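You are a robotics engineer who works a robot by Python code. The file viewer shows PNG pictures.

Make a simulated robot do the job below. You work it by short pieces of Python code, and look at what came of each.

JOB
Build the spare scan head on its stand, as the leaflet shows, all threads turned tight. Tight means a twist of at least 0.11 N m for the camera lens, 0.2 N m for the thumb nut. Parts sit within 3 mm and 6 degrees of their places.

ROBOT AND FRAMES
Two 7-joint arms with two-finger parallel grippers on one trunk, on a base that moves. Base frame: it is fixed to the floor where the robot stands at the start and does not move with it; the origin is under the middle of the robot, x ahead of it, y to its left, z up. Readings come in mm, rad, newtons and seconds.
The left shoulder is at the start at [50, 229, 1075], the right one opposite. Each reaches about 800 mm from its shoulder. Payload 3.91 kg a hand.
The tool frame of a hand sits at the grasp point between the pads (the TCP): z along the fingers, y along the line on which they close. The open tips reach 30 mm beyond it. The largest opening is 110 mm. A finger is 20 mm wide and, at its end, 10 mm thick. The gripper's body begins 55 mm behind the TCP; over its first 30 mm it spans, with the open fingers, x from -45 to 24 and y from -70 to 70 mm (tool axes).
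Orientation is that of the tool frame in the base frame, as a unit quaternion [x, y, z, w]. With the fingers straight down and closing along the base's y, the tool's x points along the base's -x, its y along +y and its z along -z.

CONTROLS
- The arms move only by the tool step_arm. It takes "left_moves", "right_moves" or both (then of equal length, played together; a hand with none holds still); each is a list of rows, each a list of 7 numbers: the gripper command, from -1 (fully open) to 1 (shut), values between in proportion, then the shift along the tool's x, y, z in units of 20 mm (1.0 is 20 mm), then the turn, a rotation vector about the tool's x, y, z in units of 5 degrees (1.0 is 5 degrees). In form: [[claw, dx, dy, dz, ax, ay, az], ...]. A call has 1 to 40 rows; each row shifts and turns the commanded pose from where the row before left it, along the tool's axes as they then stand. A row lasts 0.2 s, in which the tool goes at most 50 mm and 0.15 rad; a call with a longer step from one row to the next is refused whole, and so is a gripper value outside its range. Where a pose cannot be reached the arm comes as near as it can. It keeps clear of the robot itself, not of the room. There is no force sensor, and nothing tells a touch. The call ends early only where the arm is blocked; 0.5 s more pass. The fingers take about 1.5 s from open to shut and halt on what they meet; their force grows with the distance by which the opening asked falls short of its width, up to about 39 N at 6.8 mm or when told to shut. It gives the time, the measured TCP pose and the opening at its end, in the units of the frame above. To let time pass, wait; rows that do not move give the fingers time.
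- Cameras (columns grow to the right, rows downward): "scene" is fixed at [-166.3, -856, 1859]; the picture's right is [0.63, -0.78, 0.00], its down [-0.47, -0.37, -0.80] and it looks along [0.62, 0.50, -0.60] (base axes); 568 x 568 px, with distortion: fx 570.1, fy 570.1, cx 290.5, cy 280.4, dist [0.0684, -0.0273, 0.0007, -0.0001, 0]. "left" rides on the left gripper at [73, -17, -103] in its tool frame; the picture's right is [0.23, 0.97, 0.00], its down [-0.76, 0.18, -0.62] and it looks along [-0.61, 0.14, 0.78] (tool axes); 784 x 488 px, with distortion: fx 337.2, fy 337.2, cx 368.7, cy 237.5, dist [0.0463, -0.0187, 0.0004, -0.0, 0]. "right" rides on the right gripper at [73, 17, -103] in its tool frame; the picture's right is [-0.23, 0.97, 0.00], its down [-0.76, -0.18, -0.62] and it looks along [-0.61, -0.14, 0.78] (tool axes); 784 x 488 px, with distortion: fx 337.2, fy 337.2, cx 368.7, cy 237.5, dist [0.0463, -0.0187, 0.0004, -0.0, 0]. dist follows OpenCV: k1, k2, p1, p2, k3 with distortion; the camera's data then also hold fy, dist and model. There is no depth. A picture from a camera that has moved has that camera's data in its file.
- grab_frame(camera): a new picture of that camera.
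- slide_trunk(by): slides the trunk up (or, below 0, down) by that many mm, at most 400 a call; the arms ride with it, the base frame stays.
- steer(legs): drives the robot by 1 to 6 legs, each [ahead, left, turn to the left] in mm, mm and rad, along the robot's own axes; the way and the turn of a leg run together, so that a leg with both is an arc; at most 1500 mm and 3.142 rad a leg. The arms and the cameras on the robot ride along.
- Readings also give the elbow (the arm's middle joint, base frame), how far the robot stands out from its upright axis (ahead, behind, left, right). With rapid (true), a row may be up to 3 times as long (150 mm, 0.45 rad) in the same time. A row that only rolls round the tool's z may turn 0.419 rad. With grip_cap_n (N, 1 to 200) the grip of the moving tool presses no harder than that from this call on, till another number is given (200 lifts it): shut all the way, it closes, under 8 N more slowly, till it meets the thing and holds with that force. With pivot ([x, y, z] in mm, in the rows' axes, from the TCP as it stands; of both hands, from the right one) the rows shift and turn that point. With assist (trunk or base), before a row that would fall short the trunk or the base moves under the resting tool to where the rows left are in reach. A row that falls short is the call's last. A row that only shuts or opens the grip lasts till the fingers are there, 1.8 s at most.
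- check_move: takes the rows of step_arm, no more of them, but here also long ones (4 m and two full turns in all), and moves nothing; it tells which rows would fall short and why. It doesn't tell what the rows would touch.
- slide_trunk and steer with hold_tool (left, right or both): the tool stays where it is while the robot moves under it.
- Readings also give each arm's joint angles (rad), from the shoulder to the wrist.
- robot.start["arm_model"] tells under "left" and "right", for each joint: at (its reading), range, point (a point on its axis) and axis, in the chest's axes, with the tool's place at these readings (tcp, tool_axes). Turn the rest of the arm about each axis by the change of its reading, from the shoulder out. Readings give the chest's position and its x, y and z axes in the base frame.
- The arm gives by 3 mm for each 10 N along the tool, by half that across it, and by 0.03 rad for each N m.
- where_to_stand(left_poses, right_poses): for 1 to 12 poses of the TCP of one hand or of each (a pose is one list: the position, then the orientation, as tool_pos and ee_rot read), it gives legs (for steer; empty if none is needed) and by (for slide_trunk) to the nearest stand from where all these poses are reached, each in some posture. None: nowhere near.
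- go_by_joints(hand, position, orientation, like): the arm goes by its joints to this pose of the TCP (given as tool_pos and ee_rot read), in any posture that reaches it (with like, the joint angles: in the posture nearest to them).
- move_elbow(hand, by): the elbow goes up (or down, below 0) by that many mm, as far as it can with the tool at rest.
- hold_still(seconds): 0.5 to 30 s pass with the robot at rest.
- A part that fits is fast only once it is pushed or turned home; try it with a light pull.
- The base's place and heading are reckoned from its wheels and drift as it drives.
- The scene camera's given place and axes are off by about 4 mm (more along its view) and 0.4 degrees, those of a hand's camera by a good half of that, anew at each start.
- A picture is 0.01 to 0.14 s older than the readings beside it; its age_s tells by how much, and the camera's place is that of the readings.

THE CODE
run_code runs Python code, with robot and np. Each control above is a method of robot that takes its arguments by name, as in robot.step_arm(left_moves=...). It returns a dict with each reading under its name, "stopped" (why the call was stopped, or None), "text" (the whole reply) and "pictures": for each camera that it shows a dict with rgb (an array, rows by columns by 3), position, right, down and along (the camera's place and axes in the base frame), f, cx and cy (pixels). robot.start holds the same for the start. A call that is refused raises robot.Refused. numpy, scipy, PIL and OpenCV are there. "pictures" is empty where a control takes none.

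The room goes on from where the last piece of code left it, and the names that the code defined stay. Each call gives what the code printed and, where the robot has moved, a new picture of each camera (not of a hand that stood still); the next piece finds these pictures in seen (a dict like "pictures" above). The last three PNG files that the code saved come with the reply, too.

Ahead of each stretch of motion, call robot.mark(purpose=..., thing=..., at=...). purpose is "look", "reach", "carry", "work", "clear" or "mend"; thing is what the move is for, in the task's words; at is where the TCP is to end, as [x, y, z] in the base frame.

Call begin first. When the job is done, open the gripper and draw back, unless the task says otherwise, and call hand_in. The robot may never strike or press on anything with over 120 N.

Request:
begin()

```text
The code runs in /workdir/runs/start0.
t: 0.0
left_tool_pos: [379.7, 170.1, 1318.1]
left_ee_rot: [-0.001, 1.0, -0.001, 0.001]
left_width: 110.1
left_joint angles: [2.871, 0.246, -2.416, 1.051, 2.742, -2.011, 0.506]
left_elbow: [143.1, 292.8, 1364.3]
right_tool_pos: [333.1, -116.6, 1307.1]
right_ee_rot: [-0.002, 1.0, 0.001, 0.0]
right_width: 110.1
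right_joint angles: [2.806, 0.335, -2.018, 1.234, 2.646, -2.011, 0.874]
right_elbow: [155.9, -312.8, 1354.3]
trunk travel left (down, up): [-295.0, 208.0]
robot x, y, heading: [0.8, -0.8, -0.001]
stands out: [427.0, 295.0, 365.0, 388.0]
chest position: [0.1, -0.2, 1075.3]
chest axes: [[1.0, 0.0, 0.0], [0.0, 1.0, 0.0], [0.0, 0.0, 1.0]]
at 0 s; pictures: scene, right, left
```

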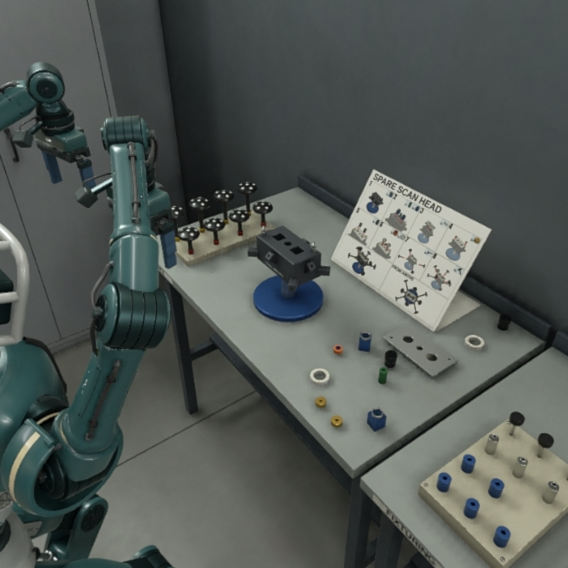

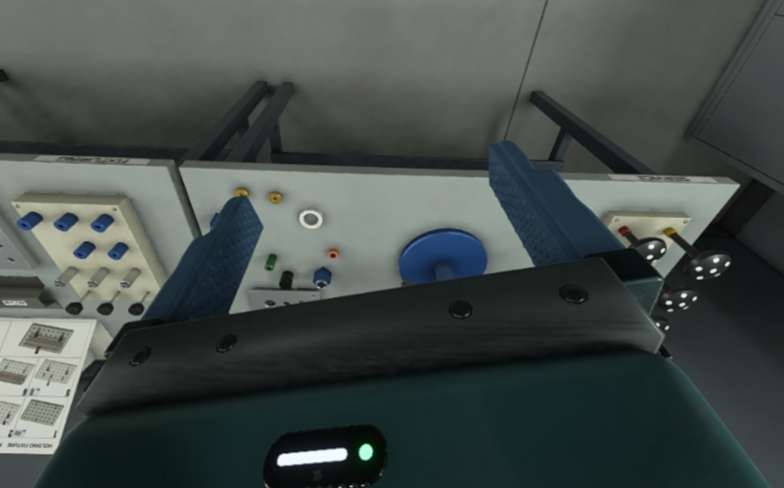

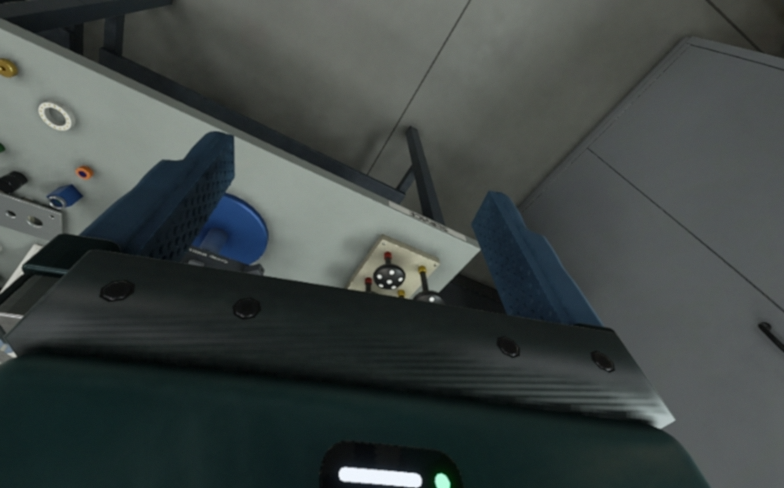

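```python
from PIL import Image
import cv2, os
print(robot.start.keys())
for k,v in robot.start.items():
    if k not in('pictures','text'): print(k,v)
P=robot.start['pictures']
for c in P:
    print(c,{k:v for k,v in P[c].items() if k!='rgb'})
def crop(pic,box,s,name):
    im=Image.fromarray(pic['rgb'] if isinstance(pic,dict) else pic).crop(box)
    im=im.resize((int(im.width*s),int(im.height*s)),Image.BICUBIC); im.save(name)
crop(P['scene'],(320,160,500,340),6,'a.png')
crop(P['scene'],(230,210,520,450),4,'b.png')
crop(P['scene'],(150,160,350,330),6,'c.png')
```

```text
dict_keys(['stopped', 'text', 't', 'left_tool_pos', 'left_ee_rot', 'left_width', 'left_joint angles', 'left_elbow', 'right_tool_pos', 'right_ee_rot', 'right_width', 'right_joint angles', 'right_elbow', 'trunk travel left (down, up)', 'robot x, y, heading', 'stands out', 'chest position', 'chest axes', 'pictures', 'arm_model'])
stopped None
t 0.0
left_tool_pos [379.7, 170.1, 1318.1]
left_ee_rot [-0.001, 1.0, -0.001, 0.001]
left_width 110.1
left_joint angles [2.871, 0.246, -2.416, 1.051, 2.742, -2.011, 0.506]
left_elbow [143.1, 292.8, 1364.3]
right_tool_pos [333.1, -116.6, 1307.1]
right_ee_rot [-0.002, 1.0, 0.001, 0.0]
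right_width 110.1
right_joint angles [2.806, 0.335, -2.018, 1.234, 2.646, -2.011, 0.874]
right_elbow [155.9, -312.8, 1354.3]
trunk travel left (down, up) [-295.0, 208.0]
robot x, y, heading [0.8, -0.8, -0.001]
stands out [427.0, 295.0, 365.0, 388.0]
chest position [0.1, -0.2, 1075.3]
chest axes [[1.0, 0.0, 0.0], [0.0, 1.0, 0.0], [0.0, 0.0, 1.0]]
arm_model {'left': {'at': [2.87142, 0.24627, -2.41606, 1.05051, 2.74156, -2.0101, 0.50667], 'range': [[-1.15192, 2.96706], [-0.40143, 2.56563], [-2.56563, 2.56563], [0.03491, 2.51327], [-2.86234, 2.86234], [-2.00713, 2.00713], [-3.00197, 3.00197]], 'point': [[50.0, 164.6, 0.0], [50.0, 229.0, 0.0], [74.1, 251.7, 86.9], [145.5, 291.7, 288.9], [218.4, 260.3, 346.5], [379.9, 171.1, 433.5], [380.0, 171.1, 378.5]], 'axis': [[0.0, -1.0, 0.0], [-0.9637, 0.0, 0.2668], [-0.2588, -0.2438, -0.9347], [0.5908, 0.7256, -0.3528], [-0.7917, 0.4372, -0.4266], [-0.4837, -0.8752, 0.0007], [-0.001, 0.0013, 1.0]], 'slides': [False, False, False, False, False, False, False], 'tcp': [380.1, 170.9, 243.5], 'tool_axes': [[-1.0, -0.0017, -0.001], [-0.0017, 1.0, -0.0013], [0.001, -0.0013, -1.0]]}, 'right': {'at': [2.80719, 0.3351, -2.0169, 1.2343, 2.64679, -2.00992, 0.87389], 'range': [[-1.15192, 2.96706], [-0.40143, 2.56563], [-2.56563, 2.56563], [0.03491, 2.51327], [-2.86234, 2.86234], [-2.00713, 2.00713], [-3.00197, 3.00197]], 'point': [[50.0, -164.6, 0.0], [50.0, -229.0, 0.0], [78.8, -259.6, 83.0], [156.2, -313.9, 279.3], [214.3, -259.0, 336.1], [332.4, -117.1, 422.9], [332.4, -117.1, 367.9]], 'axis': [[0.0, -1.0, 0.0], [0.9446, 0.0, -0.3282], [0.3099, -0.3289, 0.8921], [-0.8056, 0.4075, 0.4301], [0.579, 0.6955, 0.4255], [0.7687, -0.6397, -0.0004], [-0.0001, 0.0005, -1.0]], 'slides': [False, False, False, False, False, False, False], 'tcp': [332.4, -117.0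, 232.9], 'tool_axes': [[-1.0, -0.0029, 0.0001], [-0.0029, 1.0, 0.0005], [-0.0001, 0.0005, -1.0]]}}
scene {'position': array([-166.3, -856. , 1859. ]), 'right': array([ 0.6265, -0.7794,  0.    ]), 'down': array([-0.4664, -0.3749, -0.8012]), 'along': array([ 0.6244,  0.502 , -0.5984]), 'f': 570.1, 'cx': 290.5, 'cy': 280.4, 'fy': 570.1, 'dist': array([ 0.0684, -0.0273,  0.0007, -0.0001,  0.    ]), 'model': 'radial', 'age_s': 0.115}
right {'position': array([ 260.1, -101.4, 1412.1]), 'right': array([ 2.250e-01,  9.744e-01, -1.000e-04]), 'down': array([ 0.7621, -0.1759,  0.623 ]), 'along': array([ 0.6071, -0.1402, -0.7822]), 'f': 337.2, 'cx': 368.7, 'cy': 237.5, 'fy': 337.2, 'dist': array([ 0.0463, -0.0187,  0.0004, -0.    ,  0.    ]), 'model': 'radial', 'age_s': 0.126}
left {'position': array([ 305.9,  154.1, 1421.1]), 'right': array([-0.2281,  0.9737, -0.0014]), 'down': array([0.7605, 0.179 , 0.6242]), 'along': array([ 0.608 ,  0.1413, -0.7812]), 'f': 337.2, 'cx': 368.7, 'cy': 237.5, 'fy': 337.2, 'dist': array([ 0.0463, -0.0187,  0.0004, -0.    ,  0.    ]), 'model': 'radial', 'age_s': 0.119}
at 0 s; pictures: a.png, b.png, c.png
```

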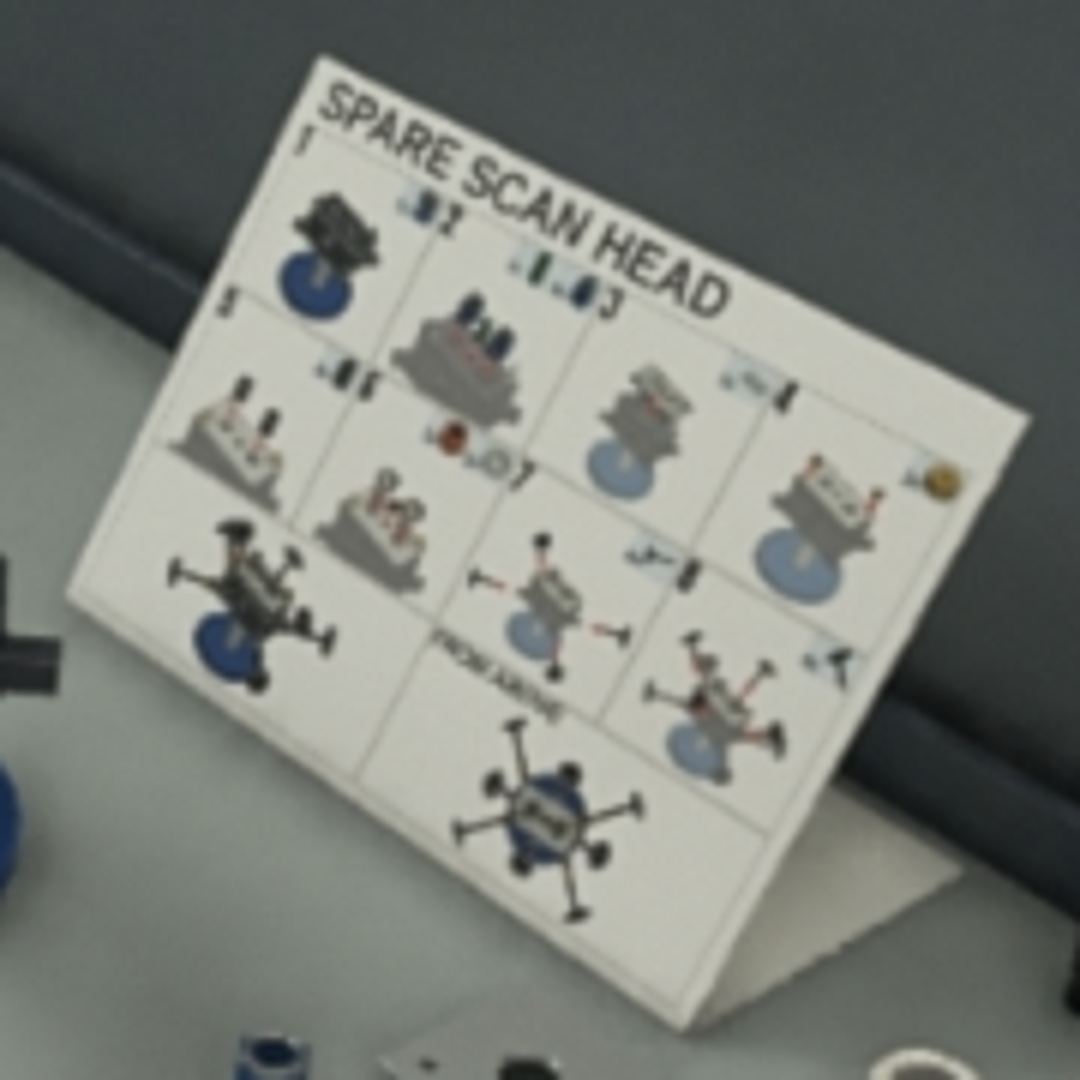

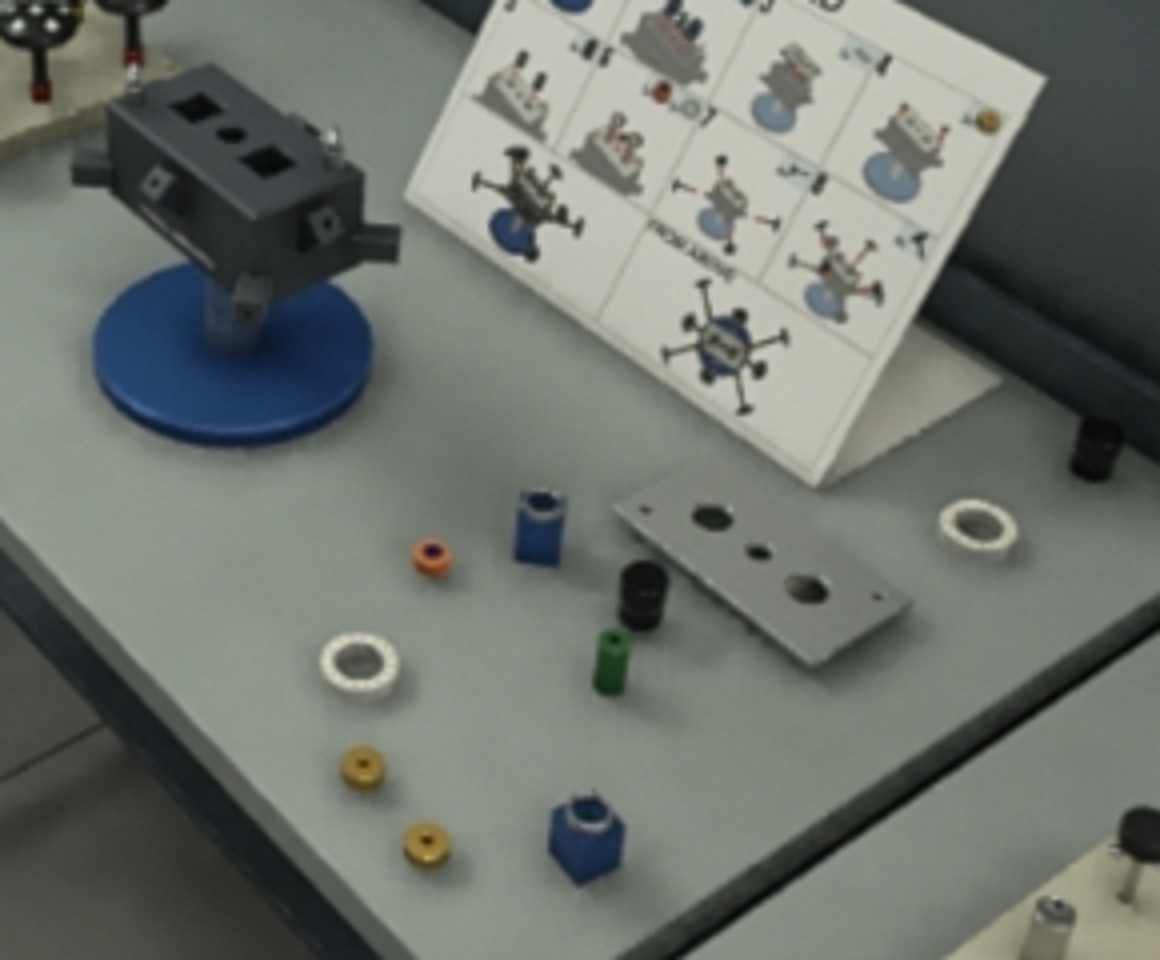

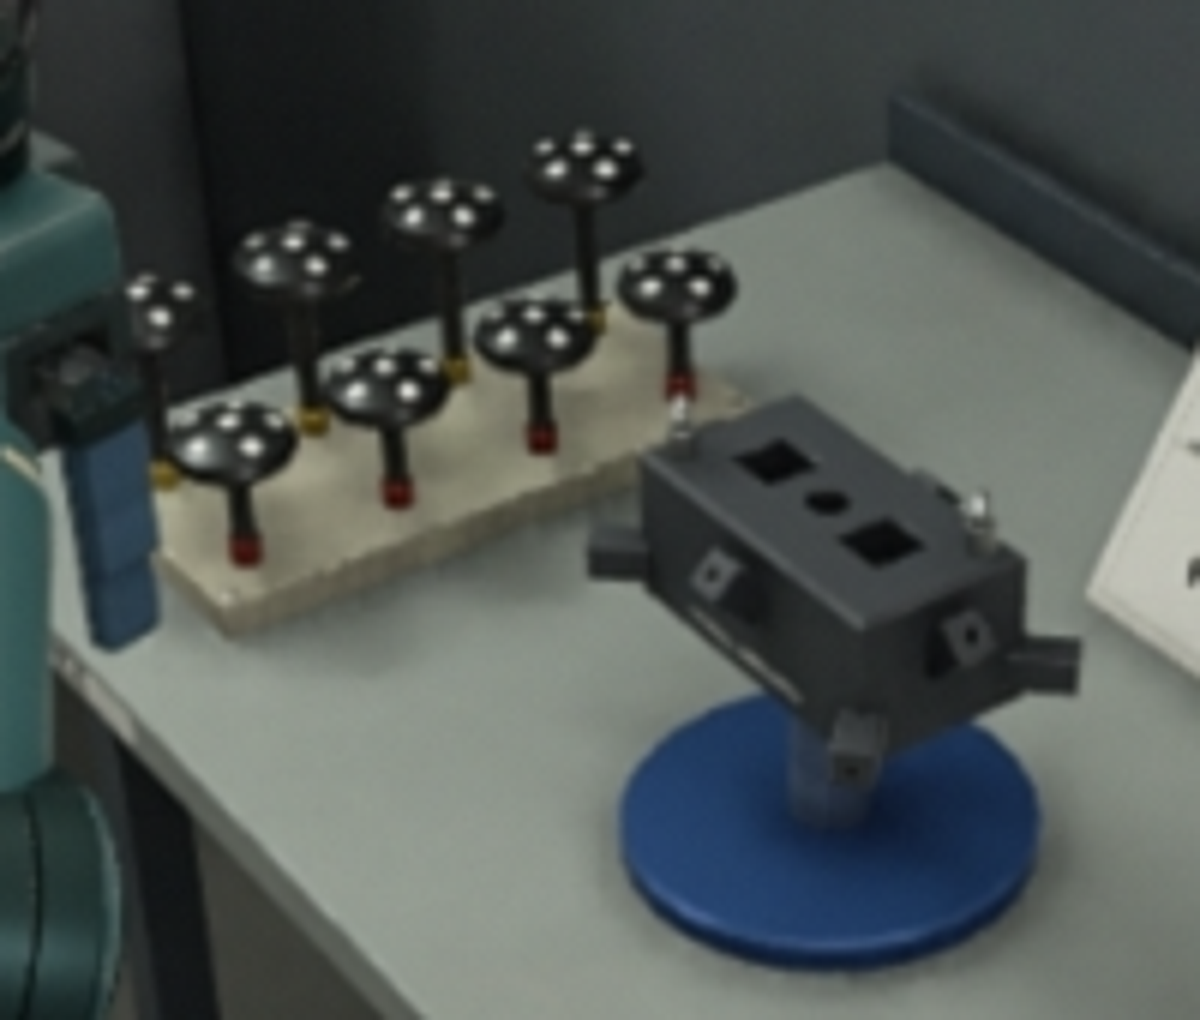

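```python
from scipy.spatial.transform import Rotation as Rot
from scipy.optimize import least_squares
np.set_printoptions(precision=2,suppress=True,linewidth=160)
def Kof(p): return np.array([[p['f'],0,p['cx']],[0,p['fy'],p['cy']],[0,0,1.]])
def Rof(p):
    M=np.array([p['right'],p['down'],p['along']],float).T
    u,_,vt=np.linalg.svd(M); return u@vt
def ray(p,uv):
    n=cv2.undistortPoints(np.array([[uv]],float),Kof(p),np.array(p['dist'],float))[0,0]
    d=Rof(p)@np.array([n[0],n[1],1.]); return np.array(p['position'],float),d/np.linalg.norm(d)
def proj(p,X):
    X=np.atleast_2d(np.array(X,float)); Y=(X-p['position'])@Rof(p)
    return cv2.projectPoints(Y,np.zeros(3),np.zeros(3),Kof(p),np.array(p['dist'],float))[0][:,0]
def onz(p,uv,z):
    o,d=ray(p,uv); return o+d*(z-o[2])/d[2]
def tri(obs):
    A=np.zeros((3,3));b=np.zeros(3)
    for p,uv in obs:
        o,d=ray(p,uv); M=np.eye(3)-np.outer(d,d); A+=M;b+=M@o
    X=np.linalg.solve(A,b)
    return X,[np.round(proj(p,X)[0]-uv,1) for p,uv in obs]
S=P['scene'];R0=P['right'];L0=P['left']
print('ring',tri([(S,(319.6,375.3)),(R0,(311,218)),(L0,(56,115))]))
print('orange',tri([(S,(338,348)),(R0,(333.5,253.5)),(L0,(84,173))]))
print('nut',tri([(S,(320.8,401)),(R0,(276,198)),(L0,(6,68))]))
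a=robot.grab_frame(camera='scene')['pictures']['scene'];b=robot.grab_frame(camera='scene')['pictures']['scene']
print(np.abs(a['rgb'].astype(int)-b['rgb']).mean(),np.abs(a['rgb'].astype(int)-S['rgb']).mean())
crop(R0,(180,140,520,330),4,'a.png')
crop(R0,(560,160,784,370),5,'b.png')
crop(L0,(0,40,480,330),3,'c.png')
```

```text
ring (array([ 622.36, -305.71,  850.7 ]), [array([-1.9,  2.4]), array([-0.,  1.]), array([-0.9,  3.2])])
orange (array([ 724.78, -288.34,  853.37]), [array([-1.7,  2.6]), array([0.1, 1.6]), array([-0.6,  2.1])])
nut (array([ 560.42, -355.37,  851.68]), [array([-1.8,  2.1]), array([-0.1,  0.5]), array([-0.9,  3.4])])
0.8011772217813926 0.802179420419229
at 0 s; pictures: a.png, b.png, c.png
```

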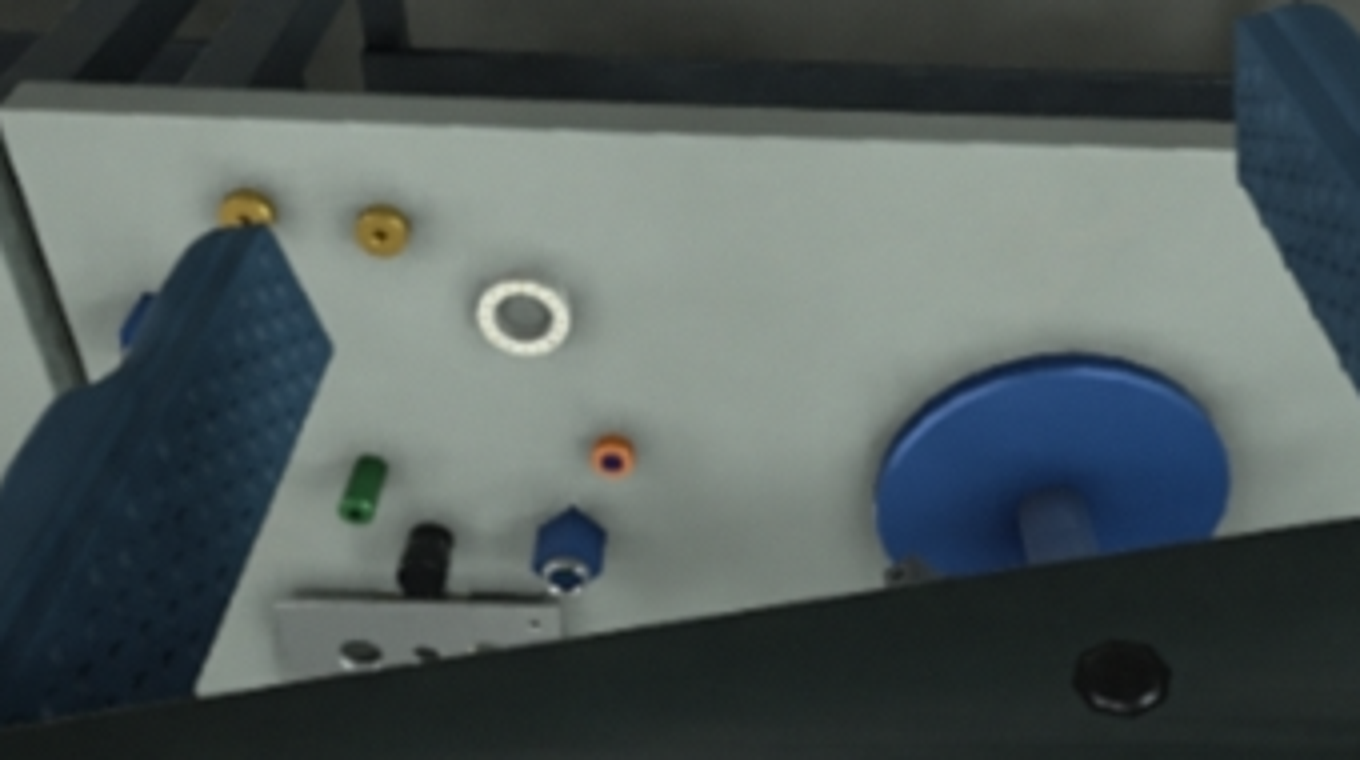

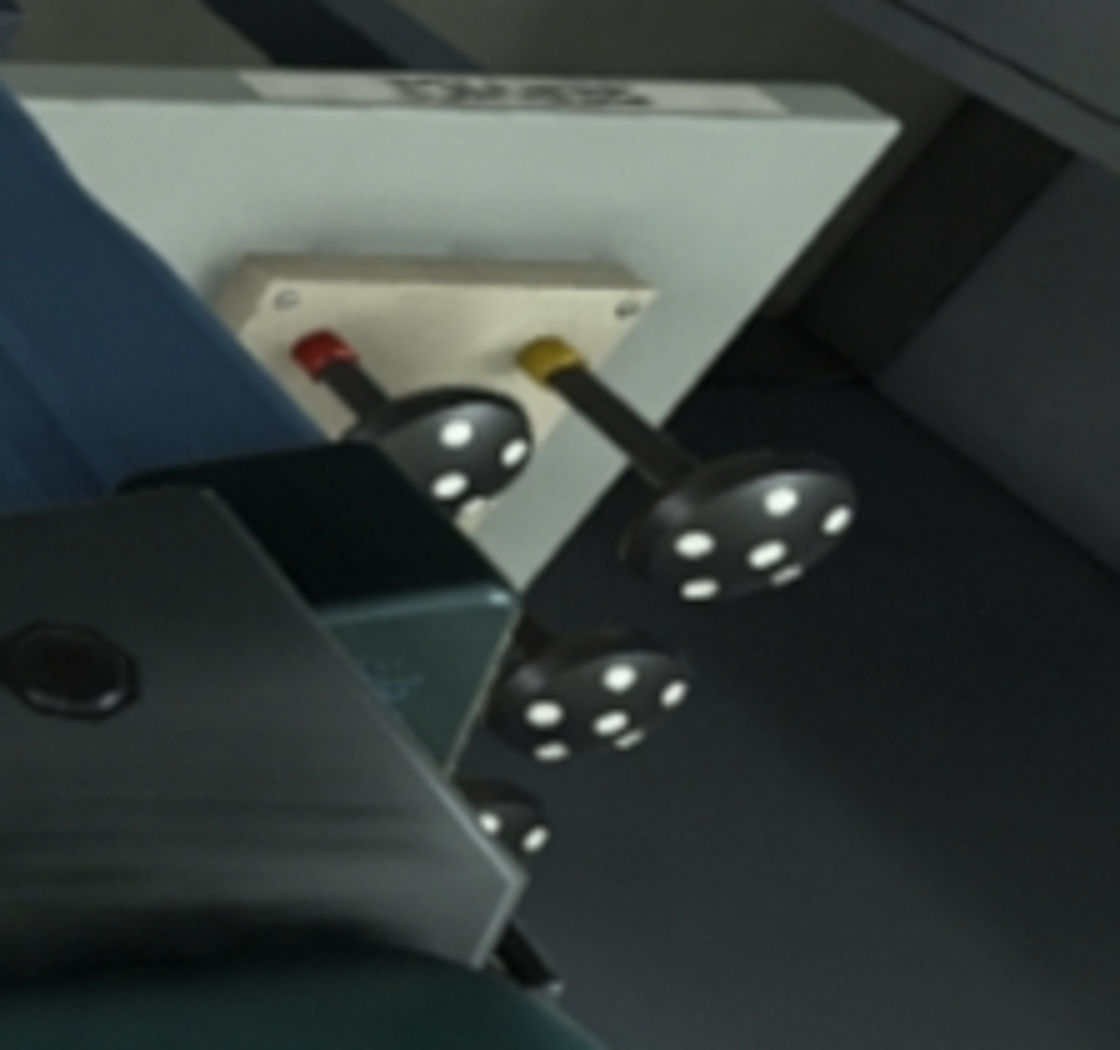

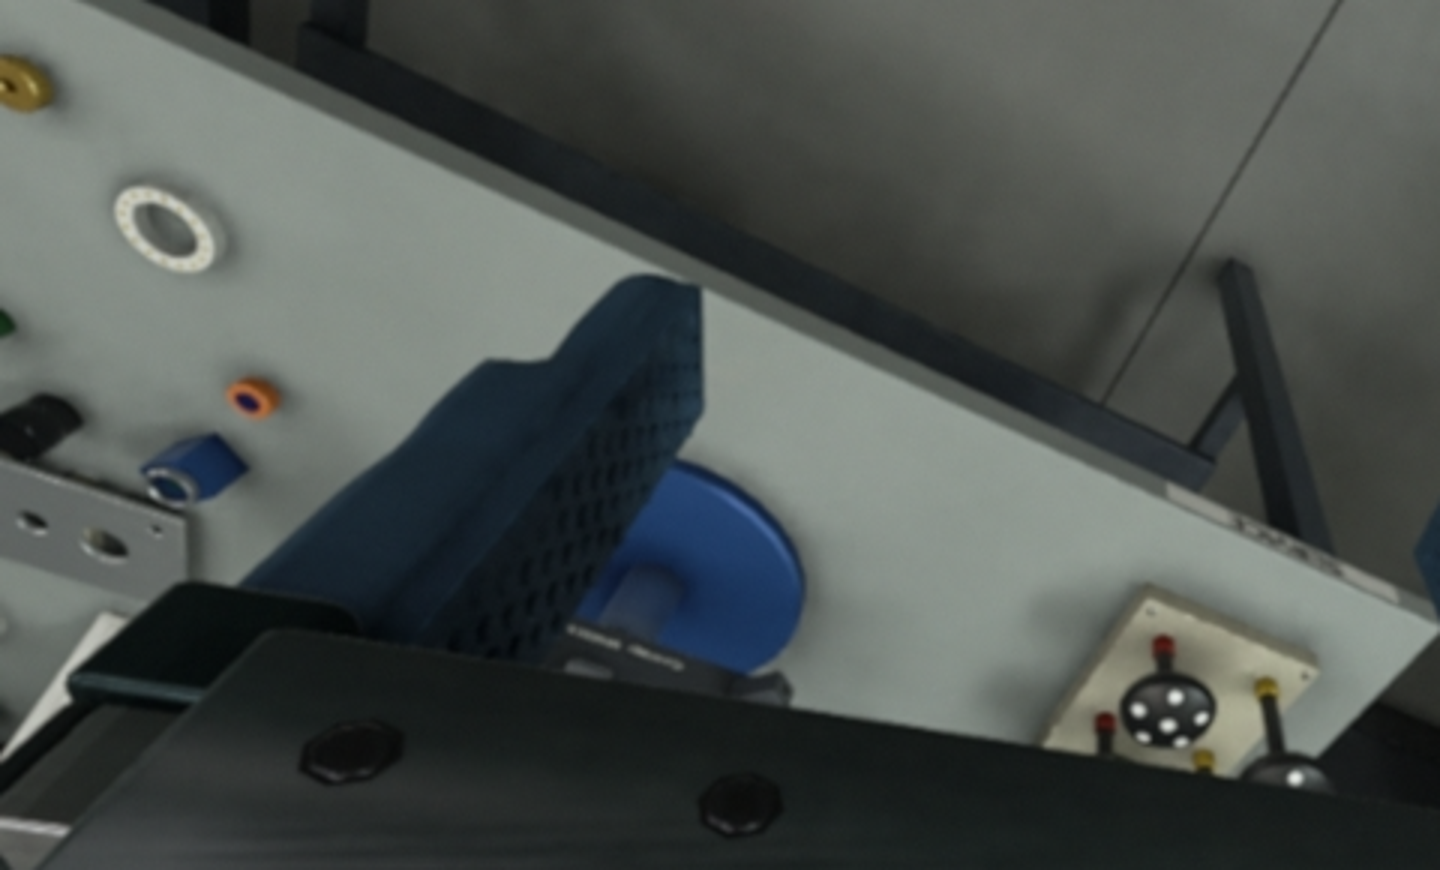

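```python
def avg(cam,n=12):
    ps=[robot.grab_frame(camera=cam)['pictures'][cam] for _ in range(n)]
    p=dict(ps[-1]); p['rgb']=np.clip(np.mean([q['rgb'].astype(float) for q in ps],0),0,255).astype(np.uint8); return p
S=avg('scene',20)
print('tablecorner near right',tri([(S,(353,472)),(R0,(180.5,167.5))]))
ZT=838
for n,uv in dict(tnr=(353,472),tfr=(549,344),tfl=(298,187),tnl=(165,268),leafL=(331.5,259),leafR=(433.5,331),leafback=(480,305),foot=(288.5,297),
  cam1=(365,348),cam2=(377,424),lens1=(390.5,364),lens2=(503.5,327),green=(382.5,381),ring1=(319.6,378),ring2=(474.5,344),orange=(338,351),nut1=(320.8,404),nut2=(337,423.5),
  pl1=(383.5,338),pl2=(433.5,377),pl3=(458,362),rack1=(188,266),rack2=(275,230)).items():
    print(n,onz(S,uv,ZT))
print('red1',tri([(S,(190.9,251.5)),(R0,(625,230.5)),(L0,(387.5,255.5))]))
print('yel1',tri([(S,(177.5,239)),(R0,(670,232)),(L0,(422,269.5))]))
print('red head',tri([(S,(188.3,230.3)),(L0,(389.5,282))]))
crop(S,(320,160,500,340),6,'a.png')
```

```text
tablecorner near right (array([ 469.14, -509.47,  833.41]), [array([-0.3,  0.4]), array([0.1, 0.6])])
tnr [ 467.48 -511.09  838.  ]
tfr [1103.1  -689.42  838.  ]
tfl [1382.6   352.31  838.  ]
tnl [707.25 340.96 838.  ]
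leafL [1067.84  -29.59  838.  ]
leafR [ 962.32 -437.46  838.  ]
leafback [1142.91 -486.87  838.  ]
foot [833.24 -45.08 838.  ]
cam1 [ 792.52 -331.62  838.  ]
cam2 [ 603.23 -484.68  838.  ]
lens1 [ 783.88 -412.17  838.  ]
lens2 [1093.98 -574.07  838.  ]
green [ 722.1  -426.67  838.  ]
ring1 [ 634.55 -302.93  838.  ]
ring2 [ 983.21 -542.68  838.  ]
orange [ 739.71 -283.89  838.  ]
nut1 [ 570.72 -353.44  838.  ]
nut2 [ 548.24 -414.74  838.  ]
pl1 [ 855.1  -348.76  838.  ]
pl2 [ 811.31 -515.48  838.  ]
pl3 [ 895.92 -538.72  838.  ]
rack1 [758.67 294.03 838.  ]
rack2 [1088.91  220.53  838.  ]
red1 (array([782.37, 305.34, 867.67]), [array([-0.8,  1.9]), array([1.4, 0.7]), array([-0.9,  1.9])])
yel1 (array([808.2 , 394.21, 864.94]), [array([-0.6,  1.8]), array([1.7, 0.4]), array([-0.9,  2. ])])
red head (array([786.01, 308.44, 943.89]), [array([-0.7,  1.3]), array([-0.4,  2.1])])
at 0 s; pictures: a.png
```

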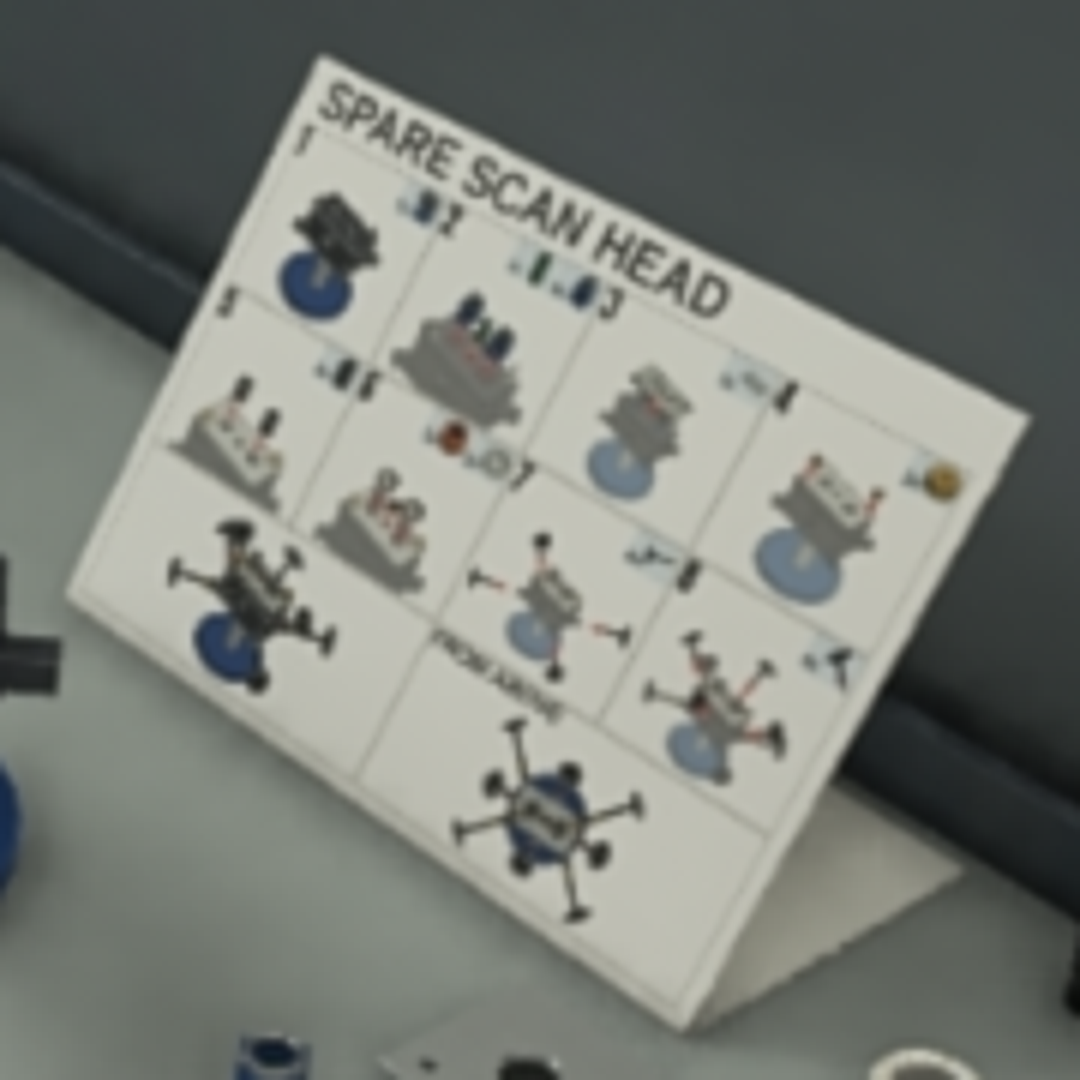

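```python
def bright(p,g=0.6):
    a=p['rgb'] if isinstance(p,dict) else p
    return (255*(a/255.)**g).astype(np.uint8)
crop(bright(S),(0,200,420,568),3,'a.png')
R0=avg('right');L0=avg('left')
crop(bright(R0),(0,0,784,300),2,'b.png')
crop(bright(L0),(0,0,784,300),2,'c.png')
for z in (150,200,250,300,400,500,600): print(z,onz(S,(152,546),z),onz(S,(105,505),z))
print(robot.start['text'])
```

```text
150 [296.17  58.4  150.  ] [290.78 283.95 150.  ]
200 [282.64  31.65 200.  ] [277.41 250.59 200.  ]
250 [269.11   4.9  250.  ] [264.03 217.24 250.  ]
300 [255.58 -21.86 300.  ] [250.66 183.89 300.  ]
400 [228.52 -75.36 400.  ] [223.92 117.19 400.  ]
500 [ 201.46 -128.87  500.  ] [197.17  50.49 500.  ]
600 [ 174.4  -182.37  600.  ] [170.43 -16.22 600.  ]
t: 0.0
left_tool_pos: [379.7, 170.1, 1318.1]
left_ee_rot: [-0.001, 1.0, -0.001, 0.001]
left_width: 110.1
left_joint angles: [2.871, 0.246, -2.416, 1.051, 2.742, -2.011, 0.506]
left_elbow: [143.1, 292.8, 1364.3]
right_tool_pos: [333.1, -116.6, 1307.1]
right_ee_rot: [-0.002, 1.0, 0.001, 0.0]
right_width: 110.1
right_joint angles: [2.806, 0.335, -2.018, 1.234, 2.646, -2.011, 0.874]
right_elbow: [155.9, -312.8, 1354.3]
trunk travel left (down, up): [-295.0, 208.0]
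robot x, y, heading: [0.8, -0.8, -0.001]
stands out: [427.0, 295.0, 365.0, 388.0]
chest position: [0.1, -0.2, 1075.3]
chest axes: [[1.0, 0.0, 0.0], [0.0, 1.0, 0.0], [0.0, 0.0, 1.0]]
at 0 s; pictures: a.png, b.png, c.png
```

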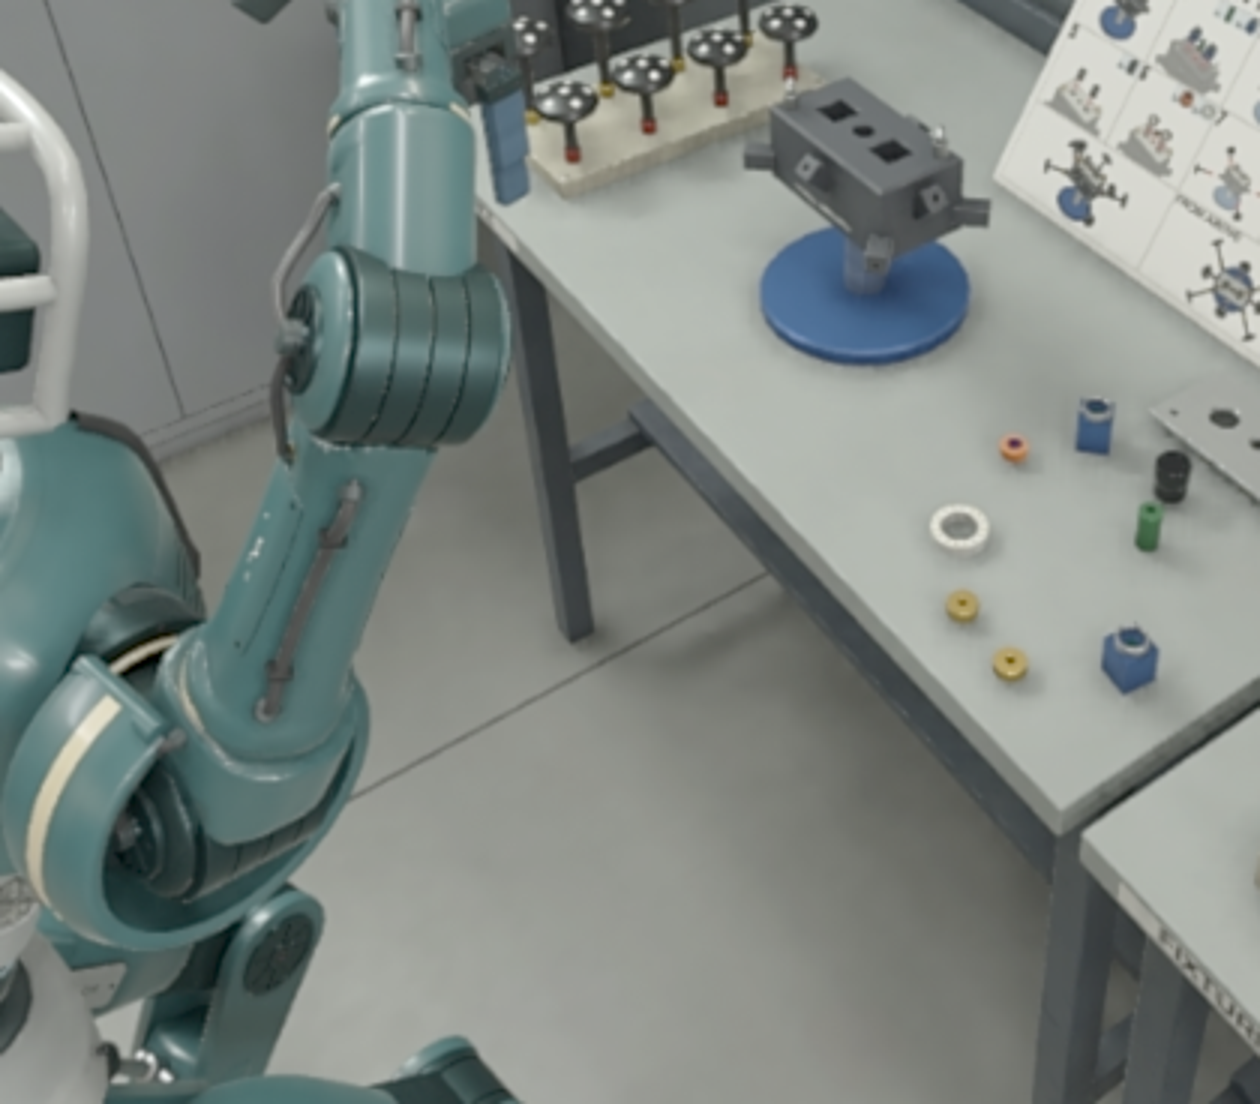

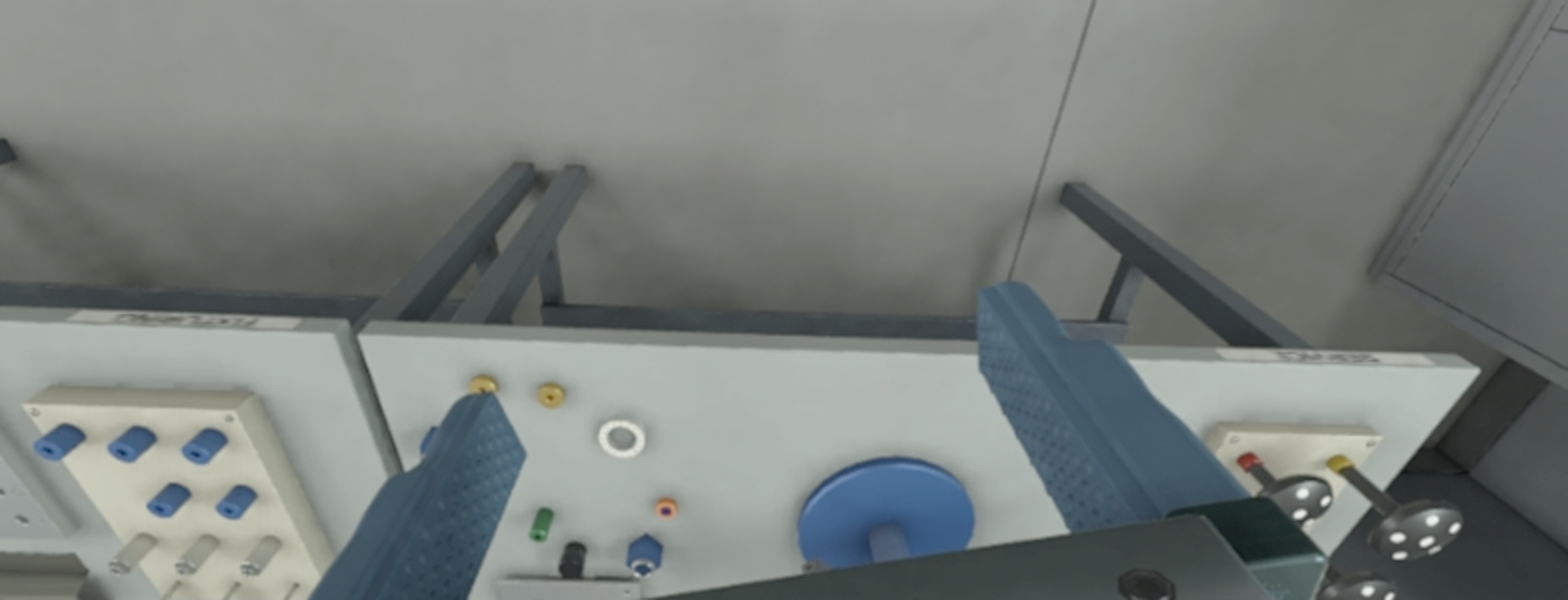

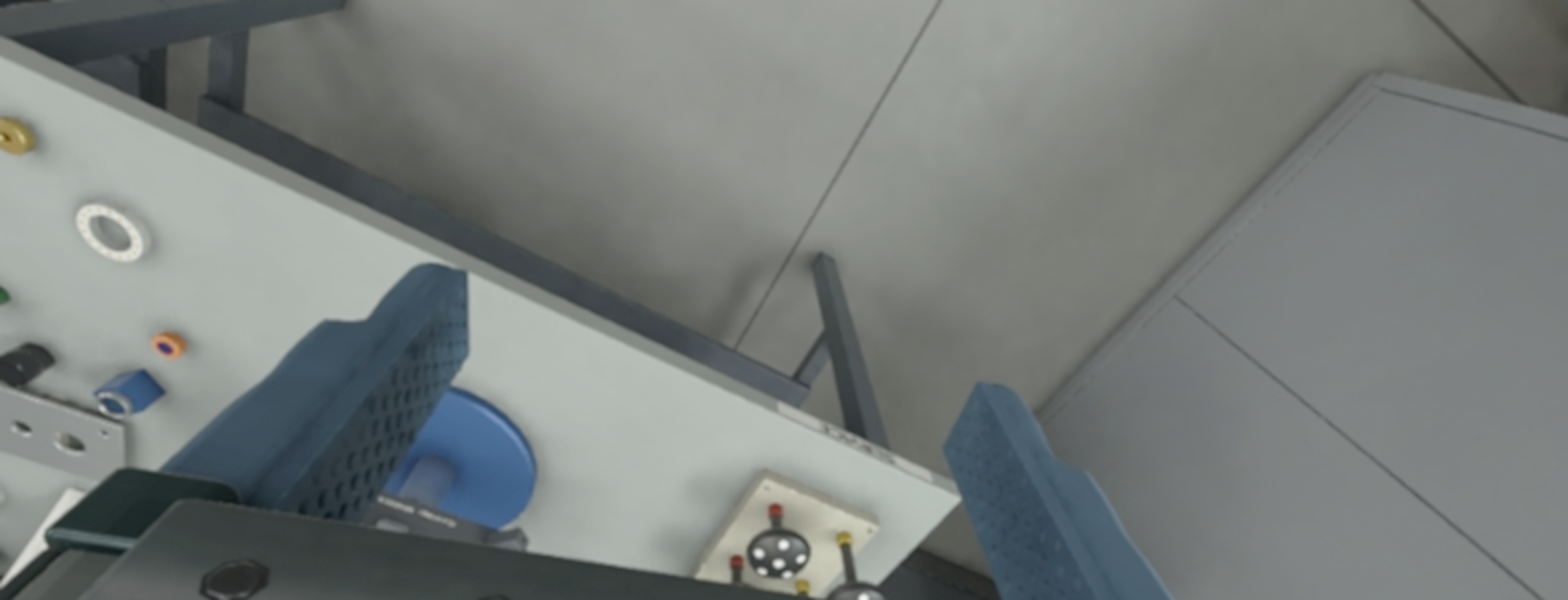

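```python
TH=np.radians(-15.6); NU=np.array([np.cos(TH),np.sin(TH),0]); NV=np.array([-np.sin(TH),np.cos(TH),0]); NZ=np.array([0,0,1.])
def uvz(X): X=np.array(X,float); return np.array([X@NU,X@NV,X[2]])
def xyz(u,v,z): return u*NU+v*NV+z*NZ
X,e=tri([(S,(212,339)),(R0,(563,162.5)),(L0,(405,195))]);print('stretcher',uvz(X),e)
print('leg L',uvz(onz(S,(191,413),0)),uvz(onz(R0,(536,92),0)),uvz(onz(L0,(411,127),0)))
print('leg R',uvz(onz(R0,(288,83),0)))
for uv in [(181,167),(300,171),(480,176),(739,185)]: print(uvz(onz(R0,uv,835)))
X,e=tri([(R0,(739,185)),(L0,(480.5,248.5))]);print('corner L',uvz(X),e)
print('cabinet',uvz(onz(L0,(690,37),0)),uvz(onz(L0,(520,208),0)))
for n,uv in dict(tnr=(353,472),tfr=(549,344),tfl=(298,187),leafL=(331.5,259),leafR=(433.5,331),foot=(288.5,297),lens2=(503.5,327),ring2=(474.5,344)).items():
    print(n,uvz(onz(S,uv,835)))
AM=robot.start['arm_model']
def fk(h,q,full=False):
    m=AM[h]; Rm=np.eye(3); t=np.zeros(3); pts=[];axs=[]
    for i in range(7):
        a=np.array(m['axis'][i]);a=a/np.linalg.norm(a);p=np.array(m['point'][i])
        pts.append(Rm@p+t);axs.append(Rm@a)
        Ri=Rot.from_rotvec(a*(q[i]-m['at'][i])).as_matrix()
        t=Rm@(p-Ri@p)+t; Rm=Rm@Ri
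    T=np.array(m['tool_axes']).T
    if full: return Rm@np.array(m['tcp'])+t,Rm@T,np.array(pts),np.array(axs)
    return Rm@np.array(m['tcp'])+t,Rm@T
for h in AM:
    print(h,fk(h,np.zeros(7),True))
Rdown=np.array([[-1,0,0],[0,1,0],[0,0,-1.]])
def Rz(deg): return Rot.from_euler('z',deg,degrees=True).as_matrix()
def pose7(p,R): return list(map(float,p))+list(map(float,Rot.from_matrix(R).as_quat()))
print(robot.where_to_stand(right_poses=[pose7([1094,-574,875],Rz(-15)@Rdown)])['text'])
print(robot.where_to_stand(right_poses=[pose7([792,-332,875],Rz(-15)@Rdown),pose7([603,-485,875],Rz(-15)@Rdown),pose7([876,-444,875],Rz(-15)@Rdown),pose7([833,-45,1050],Rz(-15)@Rdown)])['text'])
```

```text
stretcher [788.97 678.88 309.61] [array([-1.2,  1.2]), array([0.3, 0.3]), array([-0.8,  1.3])]
leg L [650.85 649.01   0.  ] [639.53 648.04   0.  ] [634.63 643.44   0.  ]
leg R [ 647.5  -325.48    0.  ]
[ 585.76 -362.15  835.  ]
[ 582.73 -143.58  835.  ]
[578.09 197.6  835.  ]
[577.47 689.32 835.  ]
corner L [582.41 708.03 818.15] [array([ 0.3, -1.8]), array([-0.6,  1.3])]
cabinet [-112.93 1341.02    0.  ] [ 718.94 1347.03    0.  ]
tnr [ 589.22 -365.07  835.  ]
tfr [1251.32 -365.9   835.  ]
tfl [1240.35  715.79  835.  ]
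leafL [1039.3   261.98  835.  ]
leafR [1047.38 -160.48  835.  ]
foot [816.86 183.74 835.  ]
lens2 [1211.4  -256.94  835.  ]
ring2 [1095.94 -256.49  835.  ]
left (array([  50.04,  229.21, -800.03]), array([[-1.,  0.,  0.],
       [ 0.,  1.,  0.],
       [-0.,  0., -1.]]), array([[  50.  ,  164.6 ,    0.  ],
       [  50.  ,  229.  ,    0.  ],
       [  49.97,  229.03,  -92.99],
       [  69.97,  229.1 , -310.02],
       [  50.02,  229.14, -406.04],
       [  50.03,  229.13, -610.03],
       [  50.05,  229.22, -665.03]]), array([[ 0., -1.,  0.],
       [ 1.,  0.,  0.],
       [-0., -0.,  1.],
       [-0., -1., -0.],
       [-0., -0.,  1.],
       [ 0., -1., -0.],
       [-0., -0.,  1.]]))
right (array([  50.02, -228.92, -799.98]), array([[-1., -0., -0.],
       [-0.,  1., -0.],
       [ 0., -0., -1.]]), array([[  50.  , -164.6 ,    0.  ],
       [  50.  , -229.  ,    0.  ],
       [  50.04, -229.01,  -93.03],
       [  70.1 , -228.96, -309.99],
       [  50.05, -228.96, -405.98],
       [  50.04, -228.93, -609.98],
       [  50.02, -228.95, -664.98]]), array([[ 0., -1.,  0.],
       [-1.,  0., -0.],
       [ 0., -0., -1.],
       [ 0., -1.,  0.],
       [-0., -0., -1.],
       [ 0., -1.,  0.],
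       [-0., -0., -1.]]))
legs: None
by: None
legs: [[375.0, 0.0, 0.0]]
by: 0.0
at 0 s; pictures: scene
```

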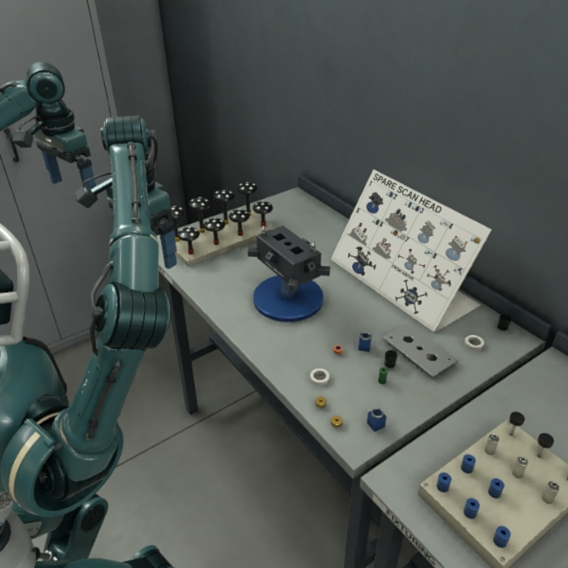

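```python
ST={'last':robot.start}
def upd(r):
    ST['last']=r
    if r.get('stopped'): print('STOPPED:',r['stopped'])
    return r
def meas(h,r=None):
    r=r or ST['last']; return np.array(r[h+'_tool_pos'],float),Rot.from_quat(r[h+'_ee_rot']).as_matrix()
def leg_to(u,v,head):
    x,y,t=ST['last']['robot x, y, heading']; tgt=xyz(u,v,0)[:2]-[x,y]
    d=np.array([[np.cos(t),np.sin(t)],[-np.sin(t),np.cos(t)]])@tgt; th=head-t
    V=np.eye(2) if abs(th)<1e-6 else np.array([[np.sin(th)/th,-(1-np.cos(th))/th],[(1-np.cos(th))/th,np.sin(th)/th]])
    a=np.linalg.solve(V,d); return [float(a[0]),float(a[1]),float(th)]
leg=leg_to(350,110,TH);print(leg)
robot.mark(purpose='reach',thing='the parts of the scan head on the table',at=[656,-190,1307])
r=upd(robot.steer(legs=[leg]));print(r['text'])
```

```text
[361.8666840798528, 62.5378001891556, -0.2712713633111154]
t: 2.7
left_tool_pos: [774.3, 71.6, 1318.0]
left_ee_rot: [0.134, 0.991, -0.001, 0.0]
left_width: 110.1
left_joint angles: [2.871, 0.246, -2.416, 1.051, 2.742, -2.011, 0.506]
left_elbow: [578.2, 253.2, 1364.4]
right_tool_pos: [651.3, -192.5, 1307.9]
right_ee_rot: [0.134, 0.991, 0.0, -0.001]
right_width: 110.1
right_joint angles: [2.806, 0.335, -2.018, 1.234, 2.646, -2.011, 0.874]
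right_elbow: [430.7, -333.6, 1354.3]
trunk travel left (down, up): [-295.0, 208.0]
robot x, y, heading: [360.8, 6.3, -0.272]
stands out: [427.0, 295.0, 365.0, 387.0]
chest position: [362.5, 10.5, 1074.5]
chest axes: [[0.963, -0.2694, -0.0002], [0.2694, 0.963, -0.0002], [0.0002, 0.0001, 1.0]]
at 3 s; pictures: scene, right, left
```

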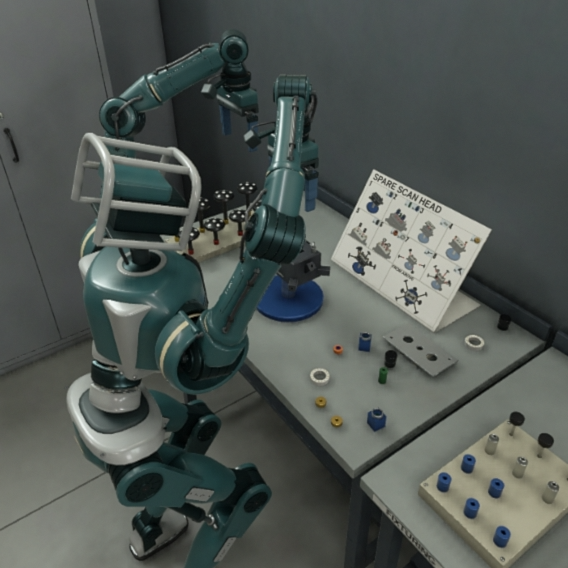

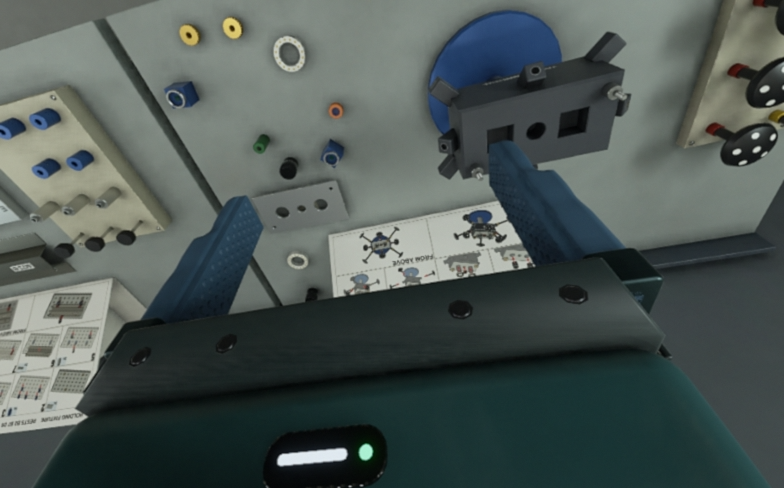

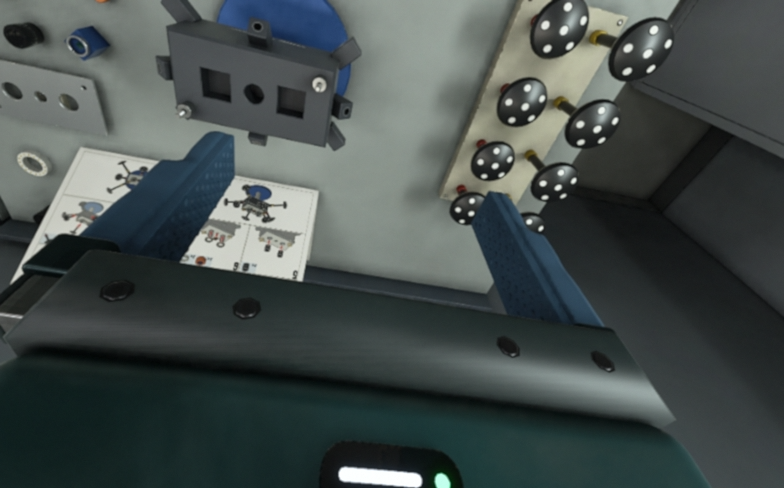

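```python
R1=avg('right');L1=avg('left');S1=avg('scene')
crop(bright(R1,.7),(410,0,660,200),5,'a.png')
crop(bright(L1,.7),(140,0,380,170),5,'b.png')
crop(bright(R1,.7),(150,0,370,310),4,'c.png')
```

```text
at 3 s; pictures: a.png, b.png, c.png
```

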